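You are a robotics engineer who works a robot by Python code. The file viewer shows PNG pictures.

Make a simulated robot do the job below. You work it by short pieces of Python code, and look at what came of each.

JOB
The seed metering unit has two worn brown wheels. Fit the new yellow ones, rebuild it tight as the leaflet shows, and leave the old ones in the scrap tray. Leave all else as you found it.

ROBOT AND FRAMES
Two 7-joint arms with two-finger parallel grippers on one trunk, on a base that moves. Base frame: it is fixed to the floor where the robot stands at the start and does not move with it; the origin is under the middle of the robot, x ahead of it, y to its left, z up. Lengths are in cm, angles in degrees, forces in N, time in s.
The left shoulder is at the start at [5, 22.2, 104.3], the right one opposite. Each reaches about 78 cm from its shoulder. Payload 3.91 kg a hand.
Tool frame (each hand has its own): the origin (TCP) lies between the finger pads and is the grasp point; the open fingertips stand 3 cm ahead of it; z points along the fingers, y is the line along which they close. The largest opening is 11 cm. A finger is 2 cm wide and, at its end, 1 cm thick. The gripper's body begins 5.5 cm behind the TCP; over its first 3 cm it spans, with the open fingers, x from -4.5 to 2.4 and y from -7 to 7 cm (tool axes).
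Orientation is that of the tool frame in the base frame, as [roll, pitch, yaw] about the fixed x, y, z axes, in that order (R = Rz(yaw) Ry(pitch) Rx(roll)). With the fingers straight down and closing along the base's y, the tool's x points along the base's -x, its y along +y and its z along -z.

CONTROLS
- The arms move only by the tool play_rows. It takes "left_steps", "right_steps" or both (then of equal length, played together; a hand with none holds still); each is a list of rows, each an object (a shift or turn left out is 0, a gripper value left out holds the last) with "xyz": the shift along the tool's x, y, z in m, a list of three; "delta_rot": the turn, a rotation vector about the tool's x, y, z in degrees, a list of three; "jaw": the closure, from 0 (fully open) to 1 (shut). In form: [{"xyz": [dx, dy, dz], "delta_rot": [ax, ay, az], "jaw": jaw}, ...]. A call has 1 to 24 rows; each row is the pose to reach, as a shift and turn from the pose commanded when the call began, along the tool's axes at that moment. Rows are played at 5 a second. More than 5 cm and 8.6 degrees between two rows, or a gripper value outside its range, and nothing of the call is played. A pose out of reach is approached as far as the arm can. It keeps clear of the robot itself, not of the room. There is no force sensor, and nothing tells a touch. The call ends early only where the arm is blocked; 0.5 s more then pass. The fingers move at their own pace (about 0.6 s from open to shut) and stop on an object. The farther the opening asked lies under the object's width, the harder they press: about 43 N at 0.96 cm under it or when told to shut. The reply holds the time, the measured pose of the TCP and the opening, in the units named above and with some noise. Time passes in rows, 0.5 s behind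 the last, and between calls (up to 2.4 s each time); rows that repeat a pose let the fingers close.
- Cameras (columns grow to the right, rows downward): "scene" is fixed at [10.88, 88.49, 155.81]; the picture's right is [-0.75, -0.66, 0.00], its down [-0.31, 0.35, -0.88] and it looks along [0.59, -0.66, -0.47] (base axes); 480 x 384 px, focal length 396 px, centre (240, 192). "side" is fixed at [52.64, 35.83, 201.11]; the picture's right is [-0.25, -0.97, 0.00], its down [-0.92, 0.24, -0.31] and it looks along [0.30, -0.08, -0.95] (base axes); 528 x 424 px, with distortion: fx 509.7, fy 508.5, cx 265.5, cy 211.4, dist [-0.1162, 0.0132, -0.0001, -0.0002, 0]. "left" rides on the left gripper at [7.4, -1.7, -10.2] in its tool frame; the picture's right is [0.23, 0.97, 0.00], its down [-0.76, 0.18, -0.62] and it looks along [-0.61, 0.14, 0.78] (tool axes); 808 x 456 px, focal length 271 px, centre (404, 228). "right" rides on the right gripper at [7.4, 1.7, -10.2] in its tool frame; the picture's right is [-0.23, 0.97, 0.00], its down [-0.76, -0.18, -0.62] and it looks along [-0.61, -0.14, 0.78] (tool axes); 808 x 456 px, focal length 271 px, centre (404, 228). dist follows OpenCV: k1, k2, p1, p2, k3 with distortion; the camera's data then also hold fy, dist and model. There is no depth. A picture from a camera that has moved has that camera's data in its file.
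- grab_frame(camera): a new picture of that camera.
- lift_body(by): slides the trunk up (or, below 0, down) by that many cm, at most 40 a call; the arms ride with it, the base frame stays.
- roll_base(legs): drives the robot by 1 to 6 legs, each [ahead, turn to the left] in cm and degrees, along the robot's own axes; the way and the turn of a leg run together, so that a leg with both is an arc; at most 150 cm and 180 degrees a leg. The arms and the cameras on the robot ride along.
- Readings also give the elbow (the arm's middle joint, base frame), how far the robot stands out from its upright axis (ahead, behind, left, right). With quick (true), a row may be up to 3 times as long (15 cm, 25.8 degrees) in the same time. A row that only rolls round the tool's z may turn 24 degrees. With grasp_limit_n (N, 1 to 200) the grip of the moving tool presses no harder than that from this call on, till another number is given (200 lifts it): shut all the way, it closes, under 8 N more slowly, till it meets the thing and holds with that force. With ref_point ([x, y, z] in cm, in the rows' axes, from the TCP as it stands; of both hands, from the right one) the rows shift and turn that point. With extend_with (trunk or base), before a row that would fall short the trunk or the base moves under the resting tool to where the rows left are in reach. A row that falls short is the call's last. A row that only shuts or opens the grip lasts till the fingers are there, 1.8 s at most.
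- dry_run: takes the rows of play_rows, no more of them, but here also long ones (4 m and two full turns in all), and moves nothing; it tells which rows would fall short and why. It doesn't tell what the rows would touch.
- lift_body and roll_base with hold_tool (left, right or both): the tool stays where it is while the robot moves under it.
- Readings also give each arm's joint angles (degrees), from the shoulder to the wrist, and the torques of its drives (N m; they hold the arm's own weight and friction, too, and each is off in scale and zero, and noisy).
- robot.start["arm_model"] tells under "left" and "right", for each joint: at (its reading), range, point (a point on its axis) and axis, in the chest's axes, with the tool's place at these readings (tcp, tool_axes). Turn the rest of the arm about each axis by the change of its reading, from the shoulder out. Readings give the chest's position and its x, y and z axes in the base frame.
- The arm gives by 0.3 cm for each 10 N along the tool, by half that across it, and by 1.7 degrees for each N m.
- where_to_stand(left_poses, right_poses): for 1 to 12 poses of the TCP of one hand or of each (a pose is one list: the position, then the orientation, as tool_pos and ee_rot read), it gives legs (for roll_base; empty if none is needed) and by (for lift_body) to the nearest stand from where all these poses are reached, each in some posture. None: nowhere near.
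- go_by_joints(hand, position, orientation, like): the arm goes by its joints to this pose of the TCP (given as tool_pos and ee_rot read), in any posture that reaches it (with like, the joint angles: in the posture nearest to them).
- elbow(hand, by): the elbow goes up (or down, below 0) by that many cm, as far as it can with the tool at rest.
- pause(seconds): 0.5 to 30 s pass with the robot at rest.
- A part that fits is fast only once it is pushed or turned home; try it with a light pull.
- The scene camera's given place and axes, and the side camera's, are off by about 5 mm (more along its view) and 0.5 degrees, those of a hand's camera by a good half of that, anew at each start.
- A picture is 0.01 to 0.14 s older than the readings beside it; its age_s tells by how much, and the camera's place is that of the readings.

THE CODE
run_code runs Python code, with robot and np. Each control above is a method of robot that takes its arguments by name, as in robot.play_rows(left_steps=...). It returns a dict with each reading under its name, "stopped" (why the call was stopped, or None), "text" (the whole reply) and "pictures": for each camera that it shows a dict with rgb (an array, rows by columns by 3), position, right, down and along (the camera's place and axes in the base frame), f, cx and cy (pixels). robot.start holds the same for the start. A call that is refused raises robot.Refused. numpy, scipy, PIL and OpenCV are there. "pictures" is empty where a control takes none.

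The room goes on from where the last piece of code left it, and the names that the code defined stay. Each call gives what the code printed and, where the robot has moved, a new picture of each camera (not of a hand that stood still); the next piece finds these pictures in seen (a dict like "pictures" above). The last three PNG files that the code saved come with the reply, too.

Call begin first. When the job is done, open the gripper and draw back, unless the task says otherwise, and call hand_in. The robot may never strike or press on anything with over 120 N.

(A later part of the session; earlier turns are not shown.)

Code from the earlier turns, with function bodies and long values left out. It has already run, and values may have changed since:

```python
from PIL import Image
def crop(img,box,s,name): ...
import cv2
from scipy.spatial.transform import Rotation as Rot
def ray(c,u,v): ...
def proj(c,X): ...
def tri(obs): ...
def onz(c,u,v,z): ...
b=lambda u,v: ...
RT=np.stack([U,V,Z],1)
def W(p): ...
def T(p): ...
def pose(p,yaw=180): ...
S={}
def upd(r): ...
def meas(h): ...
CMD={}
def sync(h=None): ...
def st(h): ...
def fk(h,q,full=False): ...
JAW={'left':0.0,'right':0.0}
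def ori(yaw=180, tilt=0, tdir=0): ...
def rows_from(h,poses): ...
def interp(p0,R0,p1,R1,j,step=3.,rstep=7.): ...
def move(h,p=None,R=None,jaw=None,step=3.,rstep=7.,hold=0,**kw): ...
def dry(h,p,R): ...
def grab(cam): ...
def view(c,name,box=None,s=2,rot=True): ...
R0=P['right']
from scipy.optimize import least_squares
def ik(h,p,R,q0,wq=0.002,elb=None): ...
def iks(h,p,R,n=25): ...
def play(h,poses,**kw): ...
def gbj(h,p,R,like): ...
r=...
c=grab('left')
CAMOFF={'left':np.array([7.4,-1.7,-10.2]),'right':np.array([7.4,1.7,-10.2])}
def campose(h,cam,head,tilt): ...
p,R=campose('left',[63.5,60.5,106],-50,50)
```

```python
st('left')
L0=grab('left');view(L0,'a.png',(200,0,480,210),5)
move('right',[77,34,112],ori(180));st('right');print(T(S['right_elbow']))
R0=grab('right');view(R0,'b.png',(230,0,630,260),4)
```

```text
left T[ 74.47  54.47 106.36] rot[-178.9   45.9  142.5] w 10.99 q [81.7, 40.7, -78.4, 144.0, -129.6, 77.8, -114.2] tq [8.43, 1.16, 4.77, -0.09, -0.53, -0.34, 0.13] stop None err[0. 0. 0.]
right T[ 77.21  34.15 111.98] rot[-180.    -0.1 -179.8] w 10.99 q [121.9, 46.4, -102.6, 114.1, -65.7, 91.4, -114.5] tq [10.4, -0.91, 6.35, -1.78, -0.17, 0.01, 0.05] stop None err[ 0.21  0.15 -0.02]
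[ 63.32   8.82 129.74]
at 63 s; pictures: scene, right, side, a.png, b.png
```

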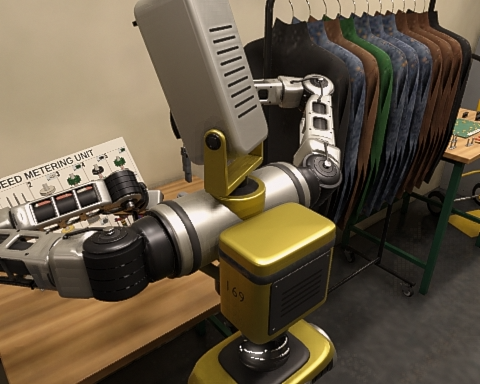

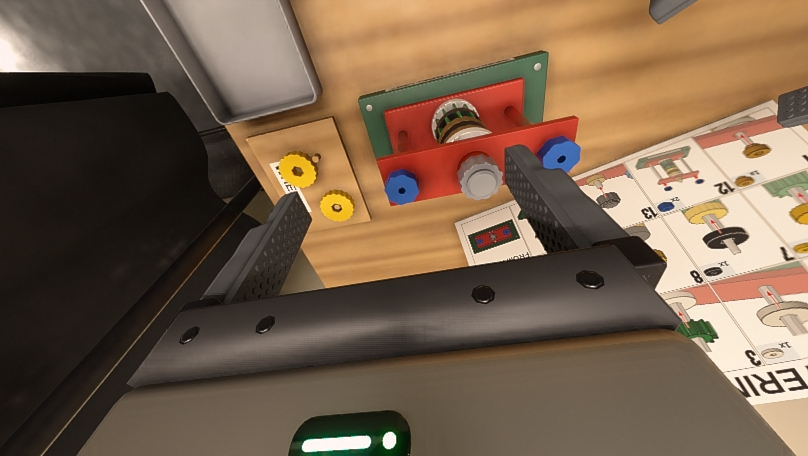

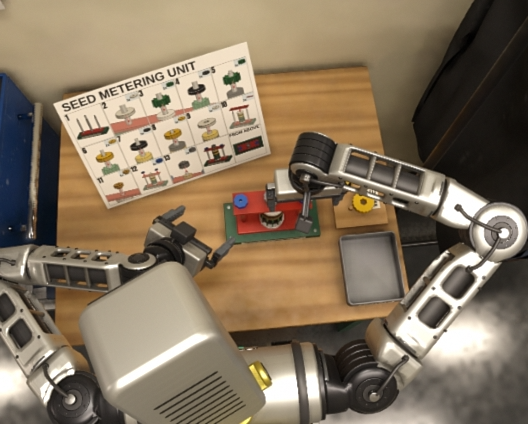

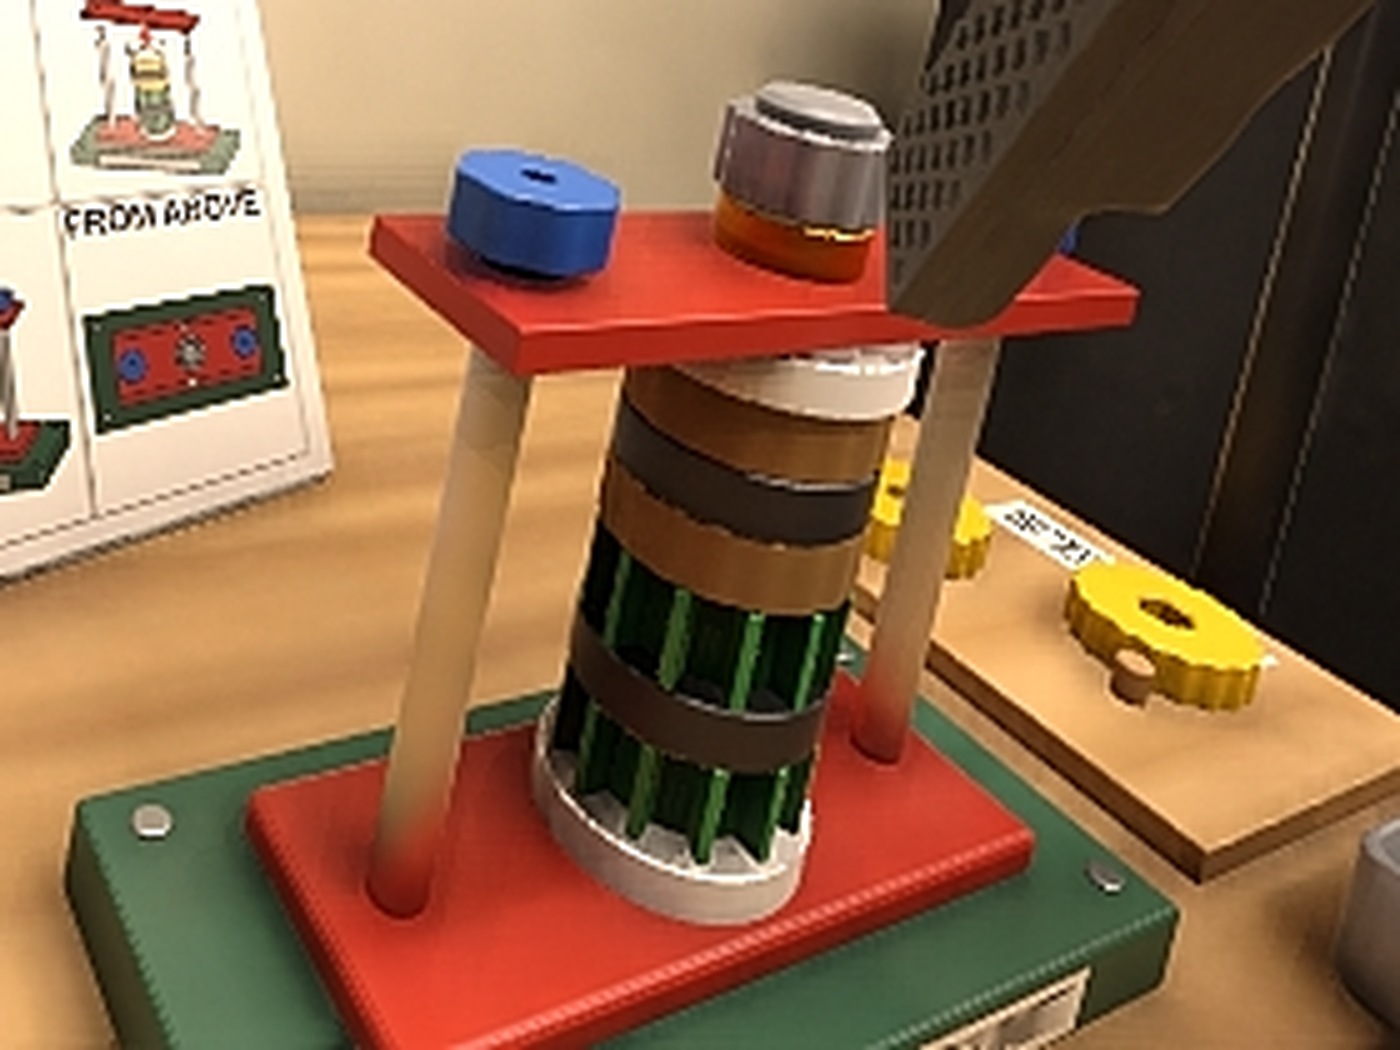

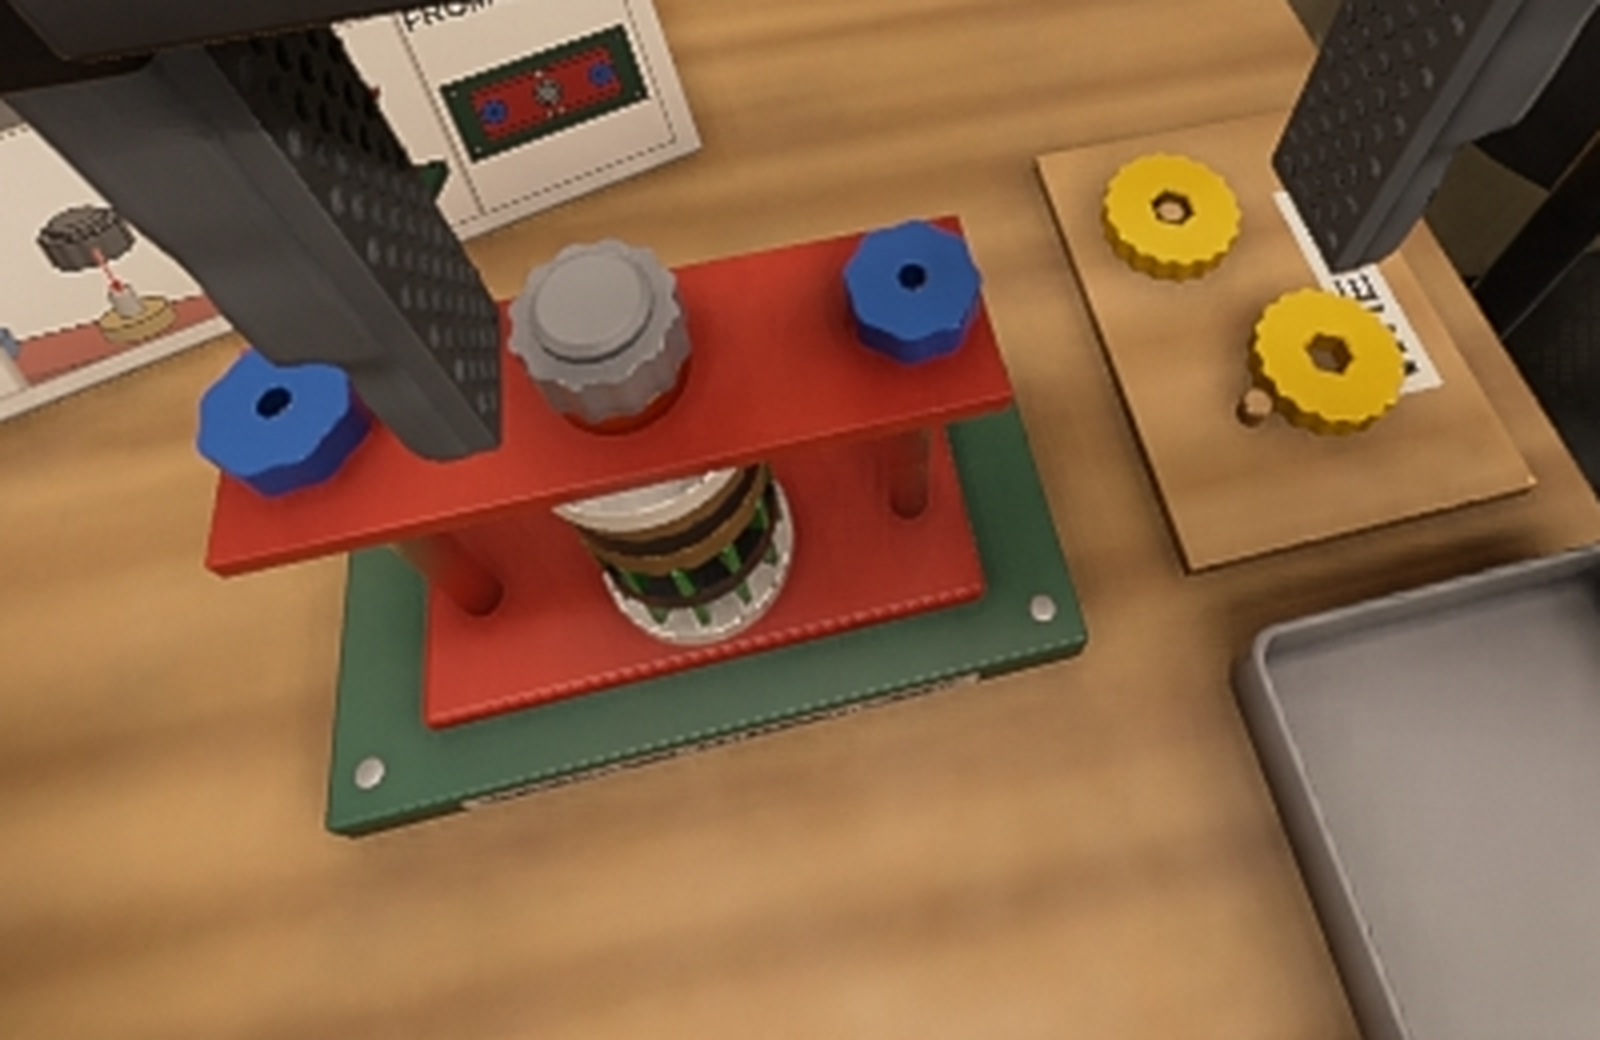

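```python
move('left',[73,60,108],ori(150,35,-30));st('left')
CAL=[]
def snap(h='right'):
    r=upd(robot.grab_frame(camera=h));c=r['pictures'][h];c['tp'],c['tR']=meas(h);c['cp'],c['cR']=CMD[h][0].copy(),CMD[h][1].copy();return c
r=robot.grab_frame(camera='right');print(r.keys())
def turn_to(h,p,yaw0,yaw1,jaw=None,rstep=20):
    p0=CMD[h][0];p1=W(p);j=JAW[h] if jaw is None else jaw
    pure=np.linalg.norm(p1-p0)<1e-6
    n=int(max(1,np.ceil(abs(yaw1-yaw0)/(rstep if pure else 8)),np.ceil(np.linalg.norm(p1-p0)/3)))
    return play(h,[(p0+(p1-p0)*k/n,ori(yaw0+(yaw1-yaw0)*k/n),j) for k in range(1,n+1)])
move('right',[81,39.5,112],ori(180));CAL.append(snap());st('right')
y=180
for y1 in (225,135,90,45,0,-45,-90):
    turn_to('right',[81,39.5,112],y,y1);y=y1;upd(robot.pause(seconds=0.5));CAL.append(snap());st('right')
ims=[cv2.resize(c['rgb'][:260,150:660],None,fx=1,fy=1) for c in CAL]
Image.fromarray(np.vstack([np.hstack(ims[i:i+2]) for i in range(0,8,2)])).save('a.png')
```

```text
Traceback (most recent call last):
  File "code26", line 2, in <module>
    move('left',[73,60,108],ori(150,35,-30));st('left')
    ~~~~^^^^^^^^^^^^^^^^^^^^^^^^^^^^^^^^^^^^
  File "code8", line 29, in move
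    return play(h,ps,**kw)
  File "code12", line 10, in play
    sync(h);raise RuntimeError(f"STOPPED {r['stopped']} {odd}")
            ^^^^^^^^^^^^^^^^^^^^^^^^^^^^^^^^^^^^^^^^^^^^^^^^^^^
RuntimeError: STOPPED None ['left hand out of reach, approached as far as the arm can: row 1 (row 1: joint 4 at its end (1 is at the shoulder); short by 2.0 cm and 4.0 degrees)']
at 63 s; pictures: scene, left, side
```

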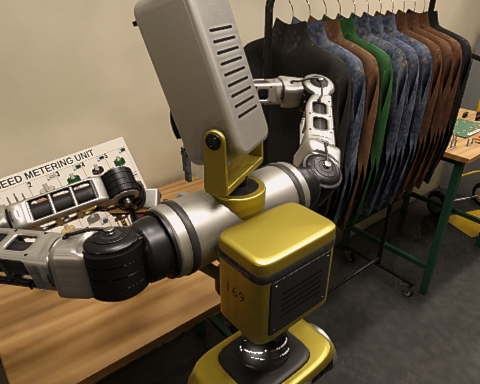

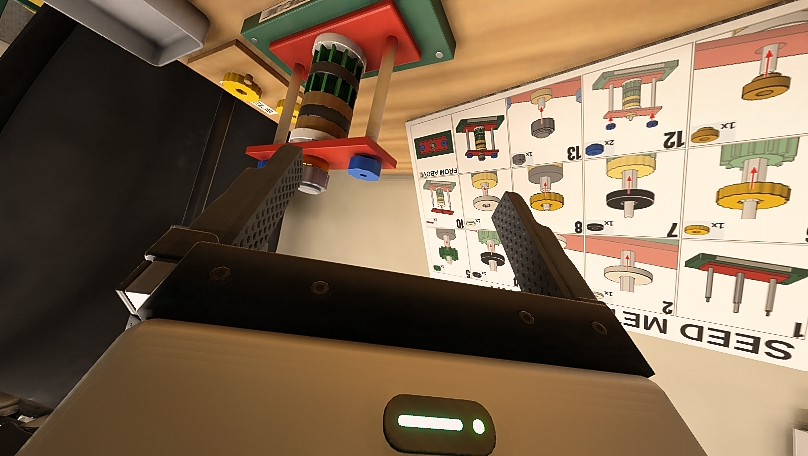

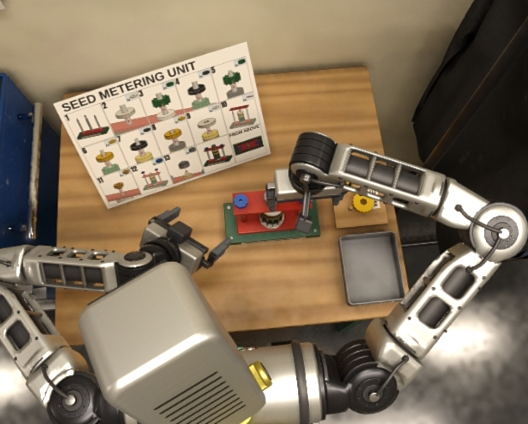

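```python
p,R=campose('left',[73,69,107],-62,48);q,e,el=ik('left',p,R,S['left_joint angles']);print(p,q.round(),round(e,2),el)
move('left',[78,56,107],ori(135,45,-45));move('left',p,R);st('left')
CAL=[]
def snap(h='right'):
    r=robot.grab_frame(camera=h);c=r['pictures'][h]
    if h+'_tool_pos' in r: upd(r)
    c['tp'],c['tR']=meas(h);c['cp'],c['cR']=CMD[h][0].copy(),CMD[h][1].copy();return c
r=robot.grab_frame(camera='right');print(r.keys())
def turn_to(h,p,yaw0,yaw1,jaw=None,rstep=20):
    p0=CMD[h][0];p1=W(p);j=JAW[h] if jaw is None else jaw
    pure=np.linalg.norm(p1-p0)<1e-6
    n=int(max(1,np.ceil(abs(yaw1-yaw0)/(rstep if pure else 8)),np.ceil(np.linalg.norm(p1-p0)/3)))
    return play(h,[(p0+(p1-p0)*k/n,ori(yaw0+(yaw1-yaw0)*k/n),j) for k in range(1,n+1)])
move('right',[81,39.5,112],ori(180));upd(robot.pause(seconds=0.5));CAL.append(snap());st('right')
y=180
for y1 in (225,135,90,45,0,-45,-90):
    turn_to('right',[81,39.5,112],y,y1);y=y1;upd(robot.pause(seconds=0.5));CAL.append(snap());st('right')
ims=[cv2.resize(c['rgb'][:260,150:660],None,fx=1,fy=1) for c in CAL]
Image.fromarray(np.vstack([np.hstack(ims[i:i+2]) for i in range(0,8,2)])).save('a.png')
```

```text
[ 80.38  58.73 105.67] [  74.   57.  -72.  128. -101.   52. -170.] 0.0 [ 61.96  97.15 113.87]
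left T[ 80.57  58.86 105.52] rot[179.8  48.  118. ] w 10.99 q [78.0, 57.4, -76.6, 127.9, -100.7, 48.9, -170.0] tq [8.55, 1.7, 5.51, 0.37, -0.18, -0.78, 0.17] stop None err[ 0.19  0.13 -0.15]
dict_keys(['stopped', 'text', 'taken', 'pictures'])
right T[ 81.01  39.37 111.8 ] rot[-179.9    0.  -179.8] w 10.99 q [119.6, 34.1, -102.9, 102.2, -65.4, 89.3, -114.9] tq [12.07, 0.1, 6.25, -1.62, -0.12, 0.03, 0.04] stop None err[ 0.01 -0.13 -0.2 ]
right T[ 81.11  39.28 111.85] rot[ 179.9    0.  -135.1] w 10.99 q [115.1, 34.6, -97.1, 101.9, -68.4, 92.9, -158.1] tq [12.38, -0.4, 6.16, -1.6, -0.05, 0.03, 0.0] stop None err[ 0.11 -0.22 -0.15]
right T[ 81.15  39.63 111.97] rot[-179.9    0.   134.8] w 10.99 q [123.8, 32.5, -108.0, 101.7, -62.2, 86.2, -71.0] tq [11.37, 0.0, 6.08, -2.52, -0.07, 0.04, -0.08] stop None err[ 0.15  0.13 -0.03]
right T[ 81.12  39.59 111.93] rot[179.9  -0.1  89.9] w 10.99 q [129.3, 31.0, -115.1, 102.0, -58.1, 81.6, -28.5] tq [11.35, 0.29, 5.64, -2.78, -0.12, 0.01, -0.1] stop None err[ 0.12  0.09 -0.07]
right T[ 81.13  39.45 112.05] rot[180.   0.  45.] w 10.99 q [134.5, 28.5, -121.9, 102.0, -53.3, 77.3, 13.3] tq [11.06, -0.22, 5.66, -3.03, -0.16, 0.02, -0.08] stop None err[ 0.13 -0.05  0.05]
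right T[ 81.05  39.57 112.01] rot[180.    0.1   0.1] w 10.99 q [138.5, 25.9, -127.5, 101.8, -48.9, 73.9, 55.2] tq [10.67, 0.08, 4.77, -3.55, -0.15, 0.0, -0.09] stop None err[0.05 0.07 0.01]
right T[ 81.05  39.47 111.99] rot[-179.9    0.2  -45. ] w 10.99 q [138.5, 26.1, -127.6, 101.8, -48.9, 73.7, 100.1] tq [10.82, -0.42, 4.76, -3.03, -0.13, 0.04, -0.09] stop None err[ 0.05 -0.03 -0.01]
right T[ 81.01  39.56 111.88] rot[179.9   0.1 -89.9] w 10.99 q [139.7, 25.1, -129.4, 101.8, -47.5, 72.5, 144.0] tq [10.76, -0.26, 4.95, -3.12, -0.15, 0.07, -0.08] stop None err[ 0.01  0.06 -0.12]
at 78 s; pictures: scene, right, left, side, a.png
```

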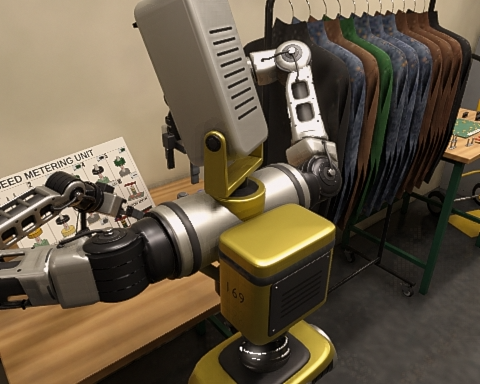

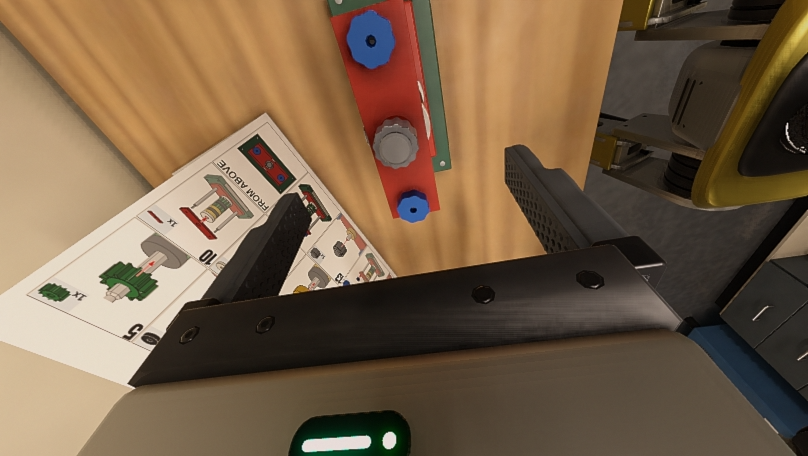

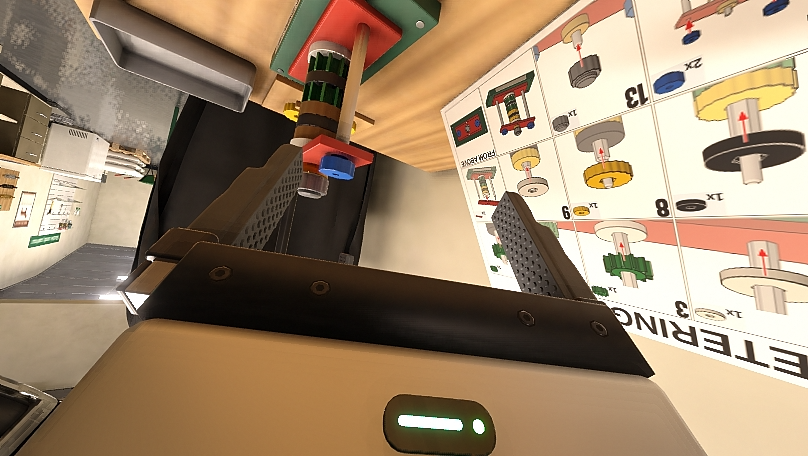

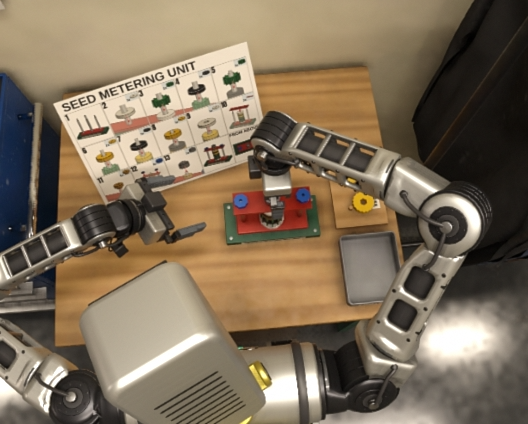

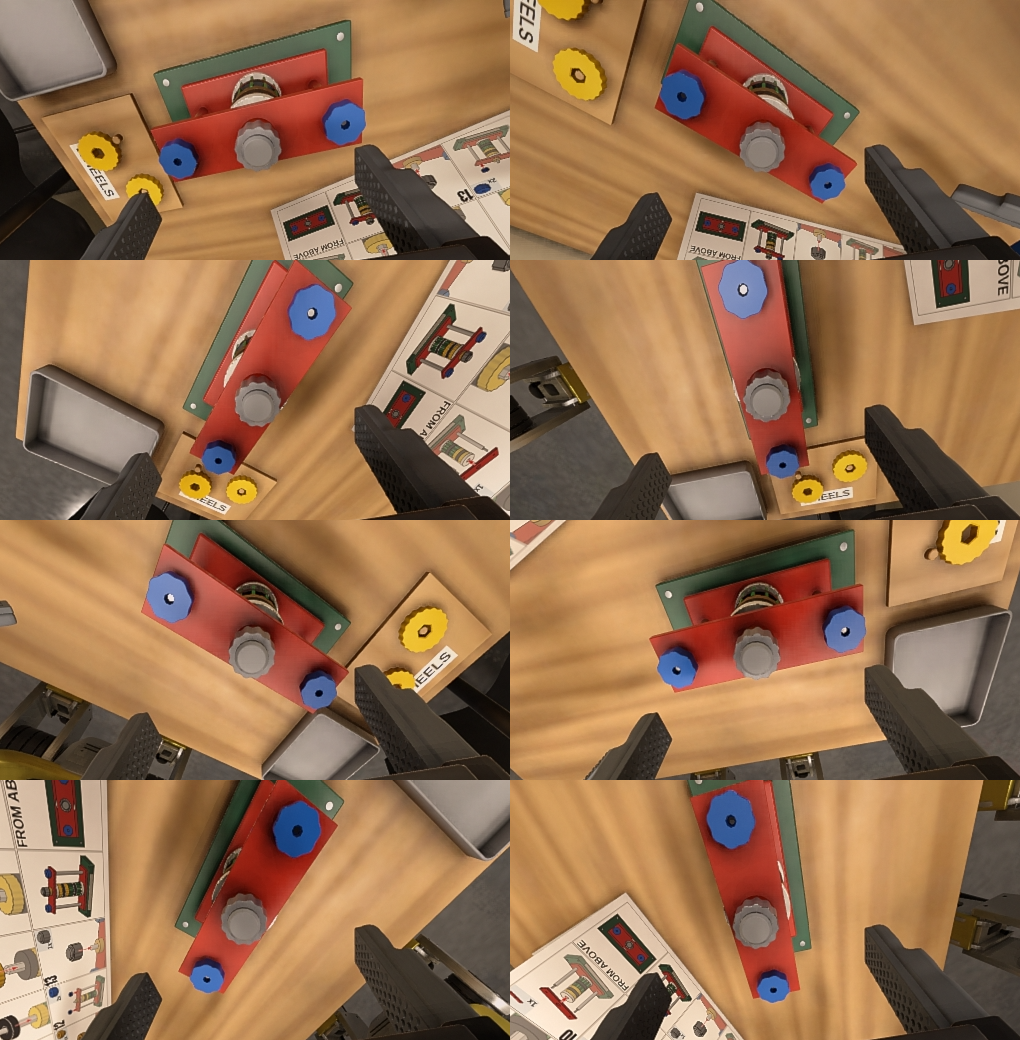

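```python
from scipy import ndimage as ndi
def holes(c,col):
    im=c['rgb'].astype(float);r,g,b_=im[...,0],im[...,1],im[...,2]
    if col=='blue': m=(b_>r+35)&(b_>g+20)&(b_>85)
    else: m=(r>150)&(g>110)&(b_<0.33*r)&(g>0.68*r)
    f=ndi.binary_fill_holes(m);lab,n=ndi.label(f&~m);out=[]
    for i in range(1,n+1):
        yy,xx=np.nonzero(lab==i)
        if len(yy)>=15: out.append((xx.mean()+.5,yy.mean()+.5,len(yy)))
    return out
def screw(c,uv,w=8):
    u,v=int(uv[0]),int(uv[1])
    if u<w or v<w or u>800 or v>250: return None
    p=c['rgb'][v-w:v+w+1,u-w:u+w+1].astype(float)
    m=(p.min(2)>110)&(p[...,0]<p[...,2]*1.35)
    lab,n=ndi.label(m)
    if n!=1 or m.sum()<10 or m[0].any() or m[-1].any() or m[:,0].any() or m[:,-1].any(): return None
    yy,xx=np.nonzero(m);return (u-w+xx.mean()+.5,v-w+yy.mean()+.5)
X0={}
X0['bL']=tri([(CAL[0],150+345,124),(CAL[5],150+677-510,668-520)])[0]
X0['bR']=tri([(CAL[0],150+178,160),(CAL[5],150+845-510,631-520)])[0]
X0['sFL']=onz(CAL[0],150+340,36,88);X0['sFR']=onz(CAL[0],150+166,83,88)
X0['sBL']=onz(CAL[5],150+668-510,594-520,88);X0['sBR']=onz(CAL[5],150+843-510,547-520,88)
X0['y1']=onz(R0,337,208,88.6);X0['y2']=onz(R0,298,171,88.6)
for k in X0: print(k,T(X0[k]))
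VIEWS=CAL+[R0]
OBS=[]
for i,c in enumerate(VIEWS):
    hb=holes(c,'blue');hy=holes(c,'yellow')
    for k,X in X0.items():
        uv=proj(c,X)[0]
        if k[0]=='s': o=screw(c,uv)
        else:
            hs=hb if k[0]=='b' else hy
            hs=[h for h in hs if np.hypot(h[0]-uv[0],h[1]-uv[1])<10];o=max(hs,key=lambda h:h[2])[:2] if hs else None
        if o is not None: OBS.append((i,k,np.array(o)))
def adj(c,m):
    A=np.stack([c['right'],c['down'],c['along']],1);A2=A@Rot.from_rotvec(np.radians(m[3:6])).as_matrix()
    d=dict(c);d['position']=c['position']+A@m[:3];d['right'],d['down'],d['along']=A2.T;return d
keys=list(X0)
def res(x):
    cs=[adj(c,x[:6]) for c in VIEWS]
    e=[proj(cs[i],x[6+3*keys.index(k):9+3*keys.index(k)])[0]-o for i,k,o in OBS]
    return np.concatenate(e+[x[:3]/0.3*0.7,x[3:6]/0.3*0.7])
s=least_squares(res,np.concatenate([np.zeros(6)]+[X0[k] for k in keys]),loss='soft_l1')
MR=s.x[:6];print(MR,len(OBS),np.std(s.fun[:-6]))
for j,k in enumerate(keys): print(k,T(s.x[6+3*j:9+3*j]))
for (i,k,o),e in zip(OBS,s.fun[:-6].reshape(-1,2)): print(i,k,e,end='; ')
```

```text
bL [ 81.61  46.35 101.35]
bR [ 81.41  33.18 101.45]
sFL [77.51 49.15 88.  ]
sFR [77.52 29.96 88.  ]
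sBL [85.47 49.52 88.  ]
sBR [85.34 30.37 88.  ]
y1 [89.62 21.03 88.6 ]
y2 [82.74 18.13 88.6 ]
[ 0.33  0.01 -0.01  0.21 -0.42  0.23] 41 0.6069792145122261
bL [ 81.58  46.42 101.56]
bR [ 81.42  33.18 101.6 ]
sFL [77.68 49.71 86.8 ]
sFR [77.45 29.92 86.85]
sBL [85.45 49.73 86.79]
sBR [85.23 29.81 86.8 ]
y1 [90.49 20.31 86.81]
y2 [83.32 17.15 86.78]
0 bL [ 1.33 -0.2 ]; 0 bR [ 1.18 -0.12]; 0 sFL [ 0.25 -0.39]; 0 sFR [ 0.84 -0.33]; 0 y2 [ 0.38 -0.  ]; 1 bL [ 0.6  -0.39]; 1 bR [ 0.49 -0.32]; 1 sFL [ 0.34 -0.51]; 1 y1 [-0.1   0.05]; 2 bL [-0.54 -0.03]; 2 bR [-0.57 -0.14]; 2 sFR [-0.58 -0.19]; 2 sBL [-0.33 -0.01]; 2 y1 [-0.07 -0.15]; 2 y2 [-0.24 -0.05]; 3 bL [0.67 0.18]; 3 bR [ 0.31 -0.07]; 3 sBR [0.19 0.03]; 3 y1 [ 0.05 -0.2 ]; 3 y2 [-0.04  0.01]; 4 bL [-0.57  0.63]; 4 bR [-0.36  0.41]; 4 sBR [-0.3   0.04]; 4 y1 [0.   0.13]; 5 bL [-0.23 -0.  ]; 5 bR [0.61 0.37]; 5 sBL [-0.32  0.31]; 5 sBR [ 0.11 -0.05]; 6 bL [-0.2  -1.38]; 6 bR [ 0.62 -2.61]; 6 sFR [ 0.57 -0.46]; 6 sBL [-0.39 -0.4 ]; 7 bL [-0.93  0.8 ]; 7 bR [-1.26  2.25]; 7 sFL [-0.48  0.67]; 8 bL [-0.65  0.1 ]; 8 bR [ 0.04 -0.12]; 8 sFL [-0.7   0.55]; 8 sFR [0.43 0.7 ]; 8 y1 [0.   0.09]; 8 y2 [-0.27  0.17];
at 78 s; pictures: none, as the robot has not moved
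```

```python
XB={k:s.x[6+3*j:9+3*j].copy() for j,k in enumerate(keys)}
f5=lambda x,y:np.array([480-x/5,210-y/5])
ob={'bL':f5(540,177),'sBL':f5(152,820),'sFR':f5(1105,876),'y2':f5(1167,611),'y1':f5(895,492),'sBR':f5(842,655)}
s2=least_squares(lambda m:np.concatenate([proj(adj(L0,m),XB[k])[0]-o for k,o in ob.items()]+[m[:3]/0.3*.5,m[3:]/0.3*.5]),np.zeros(6));ML=s2.x;print(ML,s2.fun)
L0a=adj(L0,ML)
AX=(T(XB['bL'])+T(XB['bR']))[:2]/2;print(AX)
def cyl(c,u,v,r,ax=None):
    ax=AX if ax is None else ax
    p,d=ray(c,u,v);p=T(p);d=T(d);o=p[:2]-ax;A=d[:2]@d[:2];B=2*o@d[:2];C=o@o-r*r;t=(-B-np.sqrt(B*B-4*A*C))/(2*A);return (p+t*d)[2]
def sil(c,u,v,ax=None):
    ax=AX if ax is None else ax
    p,d=ray(c,u,v);p=T(p);d=T(d);o=ax-p[:2];t=o@d[:2]/(d[:2]@d[:2]);X=p+t*d;return round(float(d[0]*o[1]-d[1]*o[0])/np.linalg.norm(d[:2]),2),round(float(X[2]),2)
for n,pts in dict(cap=[(718,140),(890,170)],bush=[(715,220),(868,250)],brown1=[(626,380),(890,440)],black=[(615,425),(876,505)],brown2=[(603,490),(860,570)],white0=[(535,760),(810,850)],whiteT=[(921,375)]).items(): print(n,[sil(L0a,*f5(*p)) for p in pts])
print('nut',[sil(L0a,*f5(*p),T(XB['bL'])[:2]) for p in [(450,200),(619,230)]],'post',[sil(L0a,*f5(*p),T(XB['bL'])[:2]) for p in [(440,500),(505,520)]])
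for n,p,r in [('wtop',(775,360),2.5),('wbot',(765,412),2.5),('b1top',(765,412),2.3),('b1bot',(752,477),2.3),('blkbot',(740,540),2.3),('b2bot',(728,608),2.3),('g2bot',(705,708),2.3),('blk0bot',(692,760),2.3),('w0top',(660,872),2.5),('w0bot',(650,908),2.5),('captop',(805,135),1.55),('capbot',(795,222),1.55),('bushbot',(785,275),1.4)]: print(n,round(cyl(L0a,*f5(*p),r),2))
for n,p in [('nuttop',(535,203)),('nutbot',(525,275))]: print(n,cyl(L0a,*f5(*p),1.5,T(XB['bL'])[:2]))
R0a=adj(R0,MR);f4=lambda x,y:np.array([630-x/4,260-y/4])
for n,a,b_ in [('plFLtop',(521,329),(206,563)),('plFLbot',(516,373),(222,577)),('plFRtop',(1138,291),(1015,395)),('cardFL',(1203,851),(1186,568)),('cardFLbot',(1199,882),(1188,575))]:
    X,e=tri([(L0a,*f5(*a)),(R0a,*f4(*b_))]);print(n,T(X),e)
```

```text
[ 0.46  0.12 -0.23  0.05 -0.78 -0.15] [ 0.03 -0.44  0.79 -0.21 -0.28  0.73  0.48 -0.68 -2.35 -1.01  0.83  1.55  0.76  0.21 -0.39  0.09 -1.3  -0.25]
[81.5 39.8]
cap [(np.float64(-1.79), 101.92), (np.float64(1.49), 102.2)]
bush [(np.float64(-1.52), 100.29), (np.float64(1.43), 100.54)]
brown1 [(np.float64(-2.58), 96.52), (np.float64(2.59), 97.04)]
black [(np.float64(-2.6), 95.51), (np.float64(2.62), 95.68)]
brown2 [(np.float64(-2.57), 94.06), (np.float64(2.61), 94.3)]
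white0 [(np.float64(-2.78), 87.75), (np.float64(2.9), 88.36)]
whiteT [(np.float64(2.86), 98.5)]
nut [(np.float64(-1.47), 100.85), (np.float64(1.5), 101.02)] post [(np.float64(-0.61), 95.36), (np.float64(0.59), 95.32)]
wtop 98.73
wbot 97.72
b1top 97.64
b1bot 96.35
blkbot 95.09
b2bot 93.72
g2bot 91.65
blk0bot 90.55
w0top 88.27
w0bot 87.48
captop 102.76
capbot 101.09
bushbot 100.0
nuttop 101.57935467133694
nutbot 100.35255495582825
plFLtop [ 79.23  48.14 100.  ] [0.02, 0.02]
plFLbot [79.14 48.14 99.32] [0.01, 0.01]
plFRtop [79.02 31.46 99.89] [0.06, 0.06]
cardFL [77.81 24.71 85.59] [0.01, 0.01]
cardFLbot [77.8  24.45 84.66] [0.0, 0.0]
at 78 s; pictures: none, as the robot has not moved
```

```python
YAW=-90.
def jw(w): return float(np.clip(1-w/11.,0,1))
def mp(h='right'): return T(meas(h)[0])
def myaw(h='right'):
    R=RT.T@meas(h)[1];a=np.degrees(np.arctan2(R[1,0],R[0,0]));return YAW+((a-YAW+180)%360-180)
def cp(h='right'): return T(CMD[h][0])
def go(p=None,yaw=None,w=None,step=3.,rstep=20,hold=0,dp=None,**kw):
    global YAW
    h='right';p0=CMD[h][0];p1=p0 if p is None else W(p)
    if dp is not None: p1=p1+W(dp)
    y1=YAW if yaw is None else yaw;j=JAW[h] if w is None else jw(w)
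    pure=np.linalg.norm(p1-p0)<1e-6
    n=int(max(1,np.ceil(abs(y1-YAW)/(rstep if pure else min(rstep,8))),np.ceil(np.linalg.norm(p1-p0)/step)))
    ps=[(p0+(p1-p0)*k/n,ori(YAW+(y1-YAW)*k/n),j) for k in range(1,n+1)];ps+=[ps[-1]]*hold
    YAW=y1
    return play(h,ps,**kw)
def fine(p,tol=0.04,n=3):
    for i in range(n):
        e=np.array(p)-mp()
        if np.abs(e).max()<tol: break
        go(dp=np.clip(e,-.4,.4)*0.9,hold=1)
def rs(tag=''):
    R=RT.T@meas('right')[1]
    print(tag,'p',mp(),'p-cmd',mp()-cp(),'yaw %.1f/%.1f'%(myaw(),YAW),'lean',np.degrees(R[:2,2]).round(1),'w',S['right_width'],'q7',S['right_joint angles'][6],'tq',S['right_joint torques'])
def shot(h='right'):
    c=snap(h);return adj(c,MR if h=='right' else ML)
def circ(c3,r,n=48): 
    a=np.linspace(0,2*np.pi,n+1);return np.array([W([c3[0]+r*np.cos(t),c3[1]+r*np.sin(t),c3[2]]) for t in a])
def over(c,name,box,s,curves=(),rot=True):
    im=np.array(Image.fromarray(c['rgb']).crop(box).resize(((box[2]-box[0])*s,(box[3]-box[1])*s),Image.BICUBIC))
    for cv in curves:
        uv=(proj(c,cv)-np.array(box[:2]))*s-.5
        cv2.polylines(im,[np.round(uv*16).astype(np.int32)],False,(0,255,0),1,cv2.LINE_AA,4)
    if rot: im=im[::-1,::-1]
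    if name: Image.fromarray(np.ascontiguousarray(im)).save(name)
    return im
go([*AX,108],w=5.5,hold=3);rs()
go([*AX,104.3],step=1.5);fine([*AX,104.3]);rs()
c=shot();over(c,'a.png',(290,70,530,260),5,[circ([*AX,102.75],1.6),circ([*AX,103.0],1.15)])
l=shot('left');view(l,'b.png',(220,60,420,230),6)
```

```text
p [ 81.59  39.93 108.04] p-cmd [0.09 0.13 0.04] yaw -89.9/-90.0 lean [-0.1  0.1] w 5.5 q7 145.7 tq [11.93, 0.33, 4.9, -2.99, -0.09, 0.12, -0.03]
 p [ 81.49  39.92 104.35] p-cmd [0.08 0.13 0.12] yaw -89.9/-90.0 lean [-0.1  0.1] w 5.5 q7 147.7 tq [11.54, 0.03, 4.97, -3.02, -0.09, 0.07, -0.06]
at 81 s; pictures: scene, right, side, a.png, b.png
```

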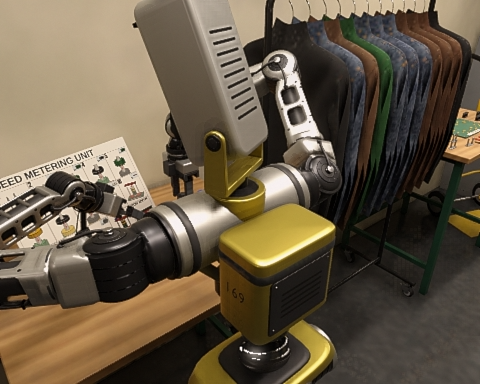

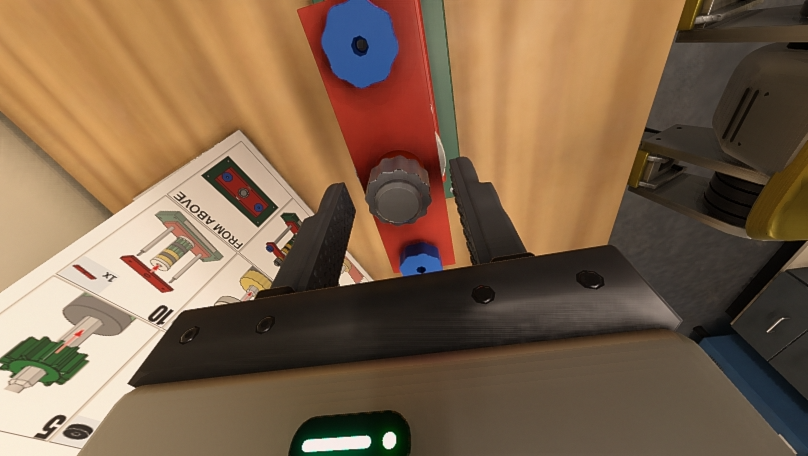

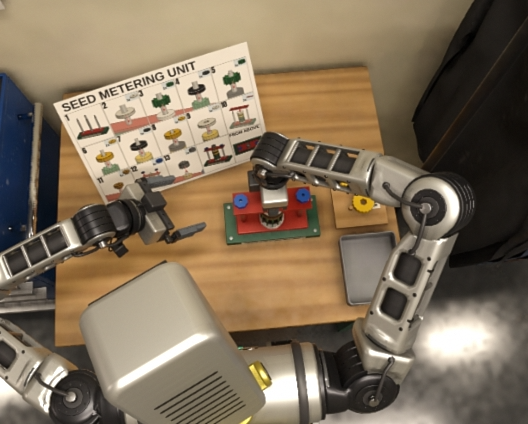

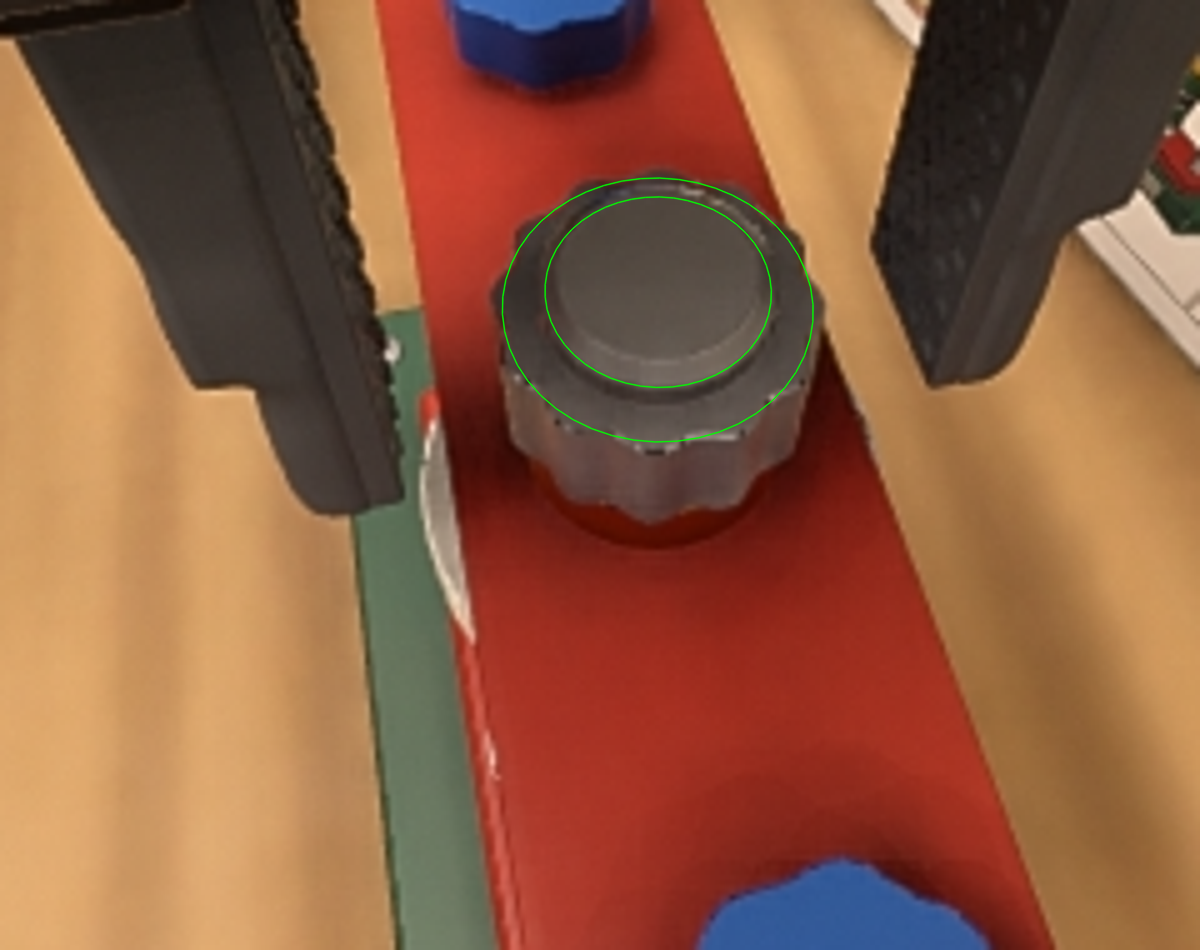

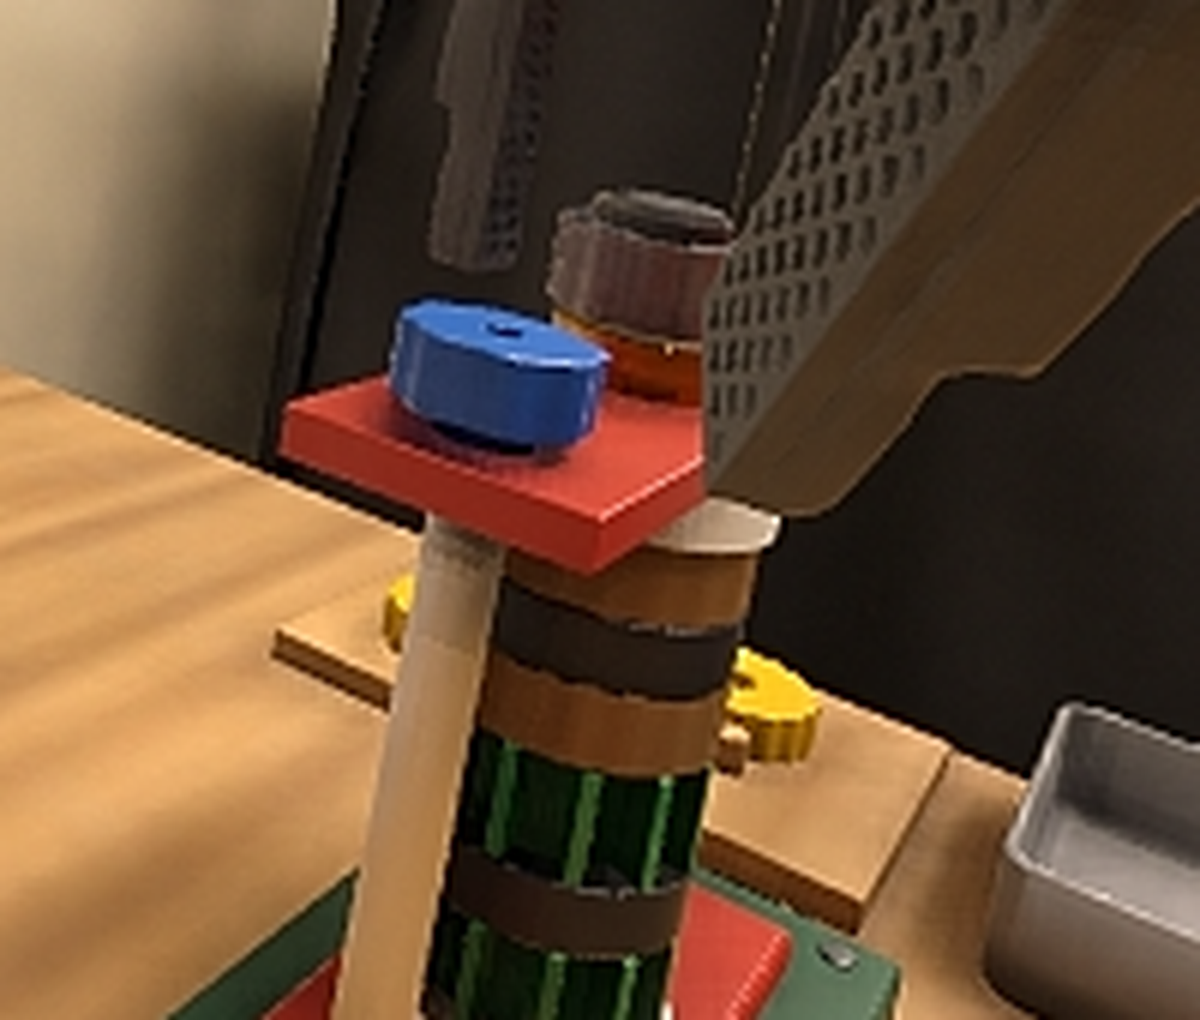

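```python
def onplane(c,u,v,ax,val):
    p,d=ray(c,u,v);p=T(p);d=T(d);return p+d*(val-p[ax])/d[ax]
print(onplane(l,420-512/6,230-266/6,0,84.25))
for cam,hd,tl in [([69,66,107],-68,48),([69,66,107],-68,38),([66,63,107],-60,38),([66,63,108],-60,30),([68,64,106],-65,35),([70,66,106],-70,35),([64,58,106],-50,40)]:
    p,R=campose('left',cam,hd,tl);q,e,el=ik('left',p,R,S['left_joint angles']);print(cam,hd,tl,p,q.round(),round(e,2),el)
```

```text
[ 84.25  38.85 101.21]
[69, 66, 107] -68 48 [ 75.27  55.02 105.67] [  79.   53.  -77.  135. -105.   51. -163.] 0.0 [ 63.81  96.05 114.6 ]
[69, 66, 107] -68 38 [ 75.11  55.41 103.52] [  82.   48.  -80.  133. -103.   60. -162.] 0.0 [ 65.61  94.48 115.3 ]
[66, 63, 107] -60 38 [ 73.53  53.36 103.52] [  81.   42.  -80.  137. -114.   66. -143.] 0.0 [ 67.66  92.12 114.8 ]
[66, 63, 108] -60 30 [ 73.23  53.88 102.87] [  86.   39.  -83.  134. -107.   71. -143.] 0.0 [ 68.8   90.83 116.46]
[68, 64, 106] -65 35 [ 74.58  53.92 101.89] [  81.   43.  -82.  133. -109.   64. -153.] 0.0 [ 67.4   92.42 114.75]
[70, 66, 106] -70 35 [ 75.67  55.39 101.89] [  81.   47.  -82.  130. -102.   61. -166.] 0.0 [ 66.21  93.81 114.98]
[64, 58, 106] -50 40 [ 73.16  49.73 102.94] [  78.   31.  -80.  137. -127.   77. -124.] 0.0 [ 70.6   87.05 112.67]
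at 81 s; pictures: none, as the robot has not moved
```

```python
def leftlook(cam,hd,tl):
    p,R=campose('left',cam,hd,tl);move('left',p,R,step=2.5,rstep=6)
leftlook([68,65,107],-66,36);st('left')
l0=shot('left')
go(w=0,grasp_limit_n=25);rs('grip')
for k in range(8):
    go(yaw=YAW+5);rs()
c=shot();l=shot('left')
bx=(300,60,500,230)
Image.fromarray(np.hstack([over(l0,None,bx,4),over(l,None,bx,4)])).save('b.png')
```

```text
left T[ 74.63  54.89 103.01] rot[179.7  35.6 114.2] w 10.99 q [84.1, 46.0, -82.2, 133.7, -104.7, 62.6, -155.6] tq [9.59, 0.73, 5.23, -0.51, -0.13, -0.54, 0.06] stop None err[ 0.2   0.15 -0.09]
grip p [ 81.5   39.96 104.35] p-cmd [0.08 0.17 0.12] yaw -89.9/-90.0 lean [-0.1  0.1] w 3.29 q7 147.5 tq [11.44, -0.08, 5.2, -2.82, -0.06, 0.04, -0.03]
 p [ 81.5   39.96 104.35] p-cmd [0.08 0.17 0.12] yaw -85.2/-85.0 lean [-0.   0.1] w 3.28 q7 143.4 tq [10.19, -0.08, 4.71, -2.57, -0.27, -0.03, -0.12]
 p [ 81.48  39.96 104.34] p-cmd [0.06 0.16 0.11] yaw -80.1/-80.0 lean [0.1 0.1] w 3.28 q7 139.7 tq [10.7, -0.11, 5.0, -2.26, -0.03, 0.08, -0.13]
 p [ 81.47  39.96 104.33] p-cmd [0.05 0.16 0.1 ] yaw -75.2/-75.0 lean [0.2 0.1] w 3.28 q7 135.3 tq [10.12, 0.07, 5.02, -1.88, -0.26, -0.03, -0.11]
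 p [ 81.46  39.96 104.33] p-cmd [0.04 0.16 0.1 ] yaw -69.9/-70.0 lean [0.1 0.1] w 3.28 q7 130.5 tq [10.93, 0.09, 5.27, -2.34, -0.14, 0.19, -0.12]
 p [ 81.45  39.95 104.33] p-cmd [0.03 0.16 0.1 ] yaw -65.0/-65.0 lean [0.  0.1] w 3.28 q7 126.0 tq [11.09, 0.1, 4.63, -2.89, -0.52, 0.02, -0.1]
 p [ 81.44  39.94 104.32] p-cmd [0.02 0.15 0.09] yaw -60.0/-60.0 lean [0.1 0. ] w 3.28 q7 121.3 tq [10.84, 0.25, 4.98, -2.26, -0.34, 0.11, -0.1]
 p [ 81.44  39.95 104.3 ] p-cmd [0.02 0.16 0.07] yaw -55.5/-55.0 lean [-0. -0.] w 3.28 q7 117.0 tq [10.78, -0.89, 5.52, -2.46, -0.32, -0.18, -0.12]
 p [ 81.43  39.84 104.38] p-cmd [0.02 0.05 0.15] yaw -50.2/-50.0 lean [0.2 0.2] w 3.28 q7 112.3 tq [11.17, -0.54, 4.73, -2.03, -0.19, 0.06, -0.09]
at 89 s; pictures: scene, right, left, side, b.png
```

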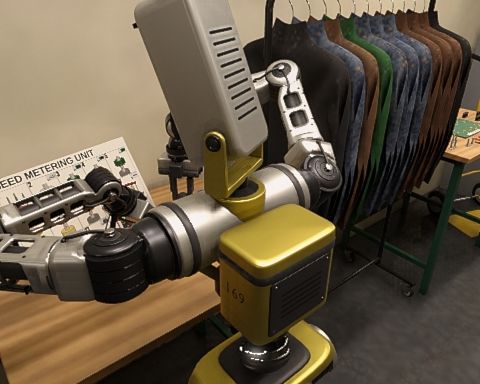

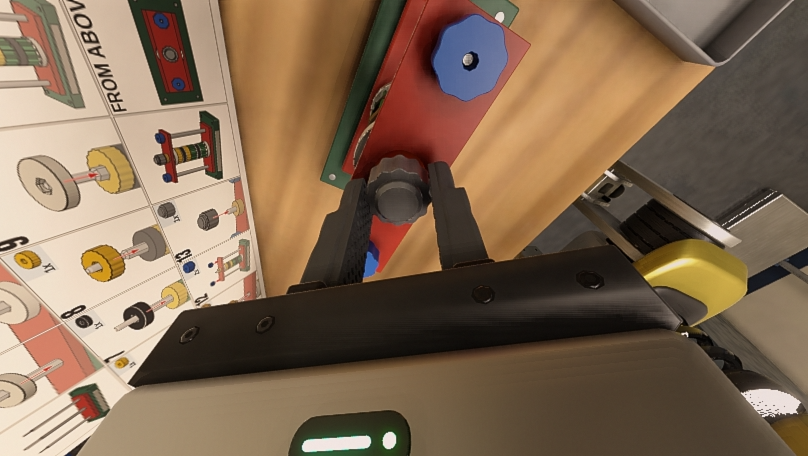

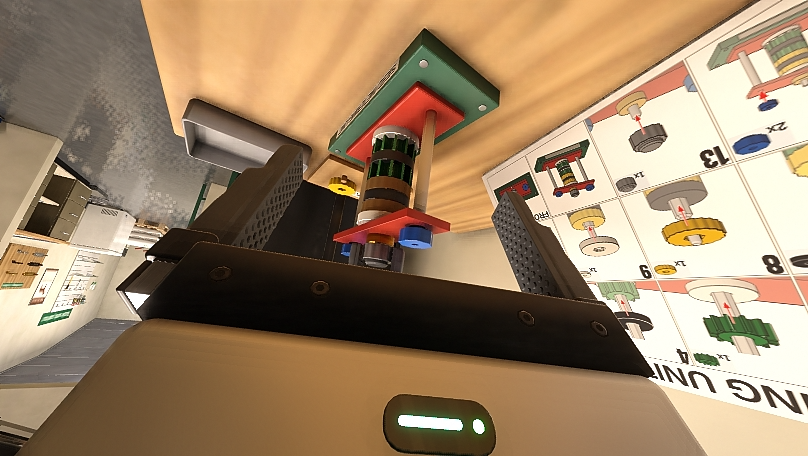

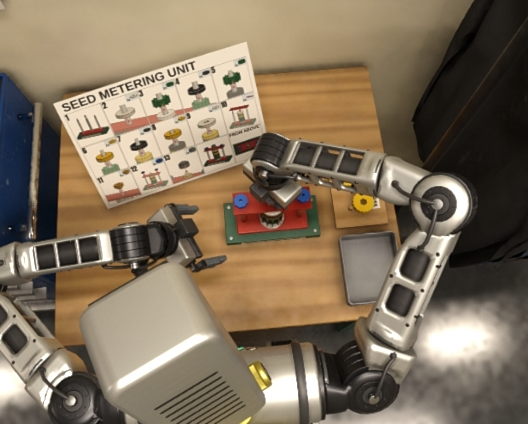

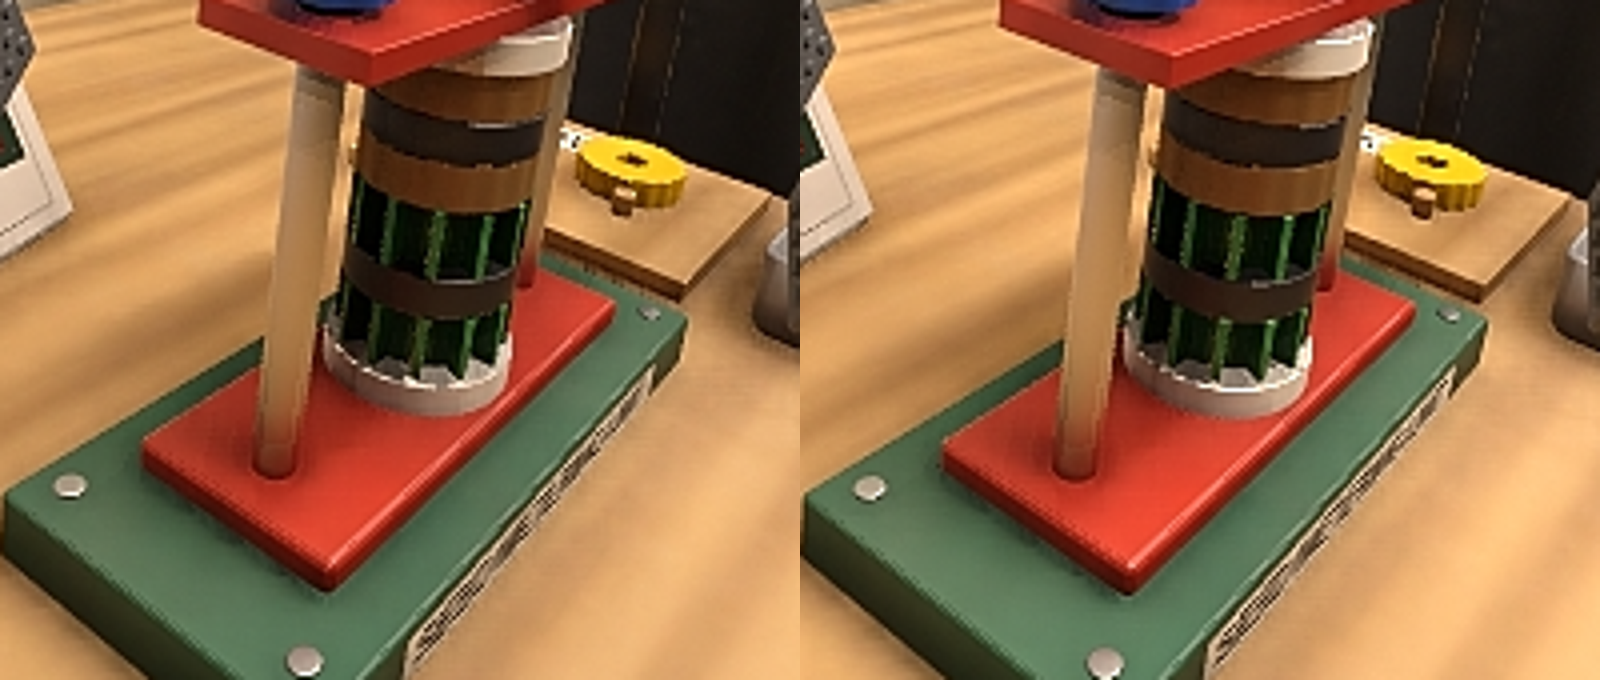

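```python
ls=[l]
for k in range(2):
    go(yaw=YAW+12);rs();ls.append(shot('left'))
bx=(345,110,435,280)
Image.fromarray(np.hstack([over(x,None,bx,5) for x in [l0]+ls])).save('b.png')
```

```text
p [ 81.41  39.83 104.35] p-cmd [-0.01  0.03  0.12] yaw -38.0/-38.0 lean [0.1 0. ] w 3.28 q7 101.2 tq [11.48, -0.78, 5.98, -1.27, 0.29, -0.04, -0.15]
 p [ 81.41  39.82 104.35] p-cmd [-0.01  0.02  0.12] yaw -26.0/-26.0 lean [-0.1  0. ] w 3.28 q7 89.6 tq [11.15, -0.74, 6.77, -1.85, 0.34, -0.42, -0.13]
at 90 s; pictures: scene, right, side, b.png
```

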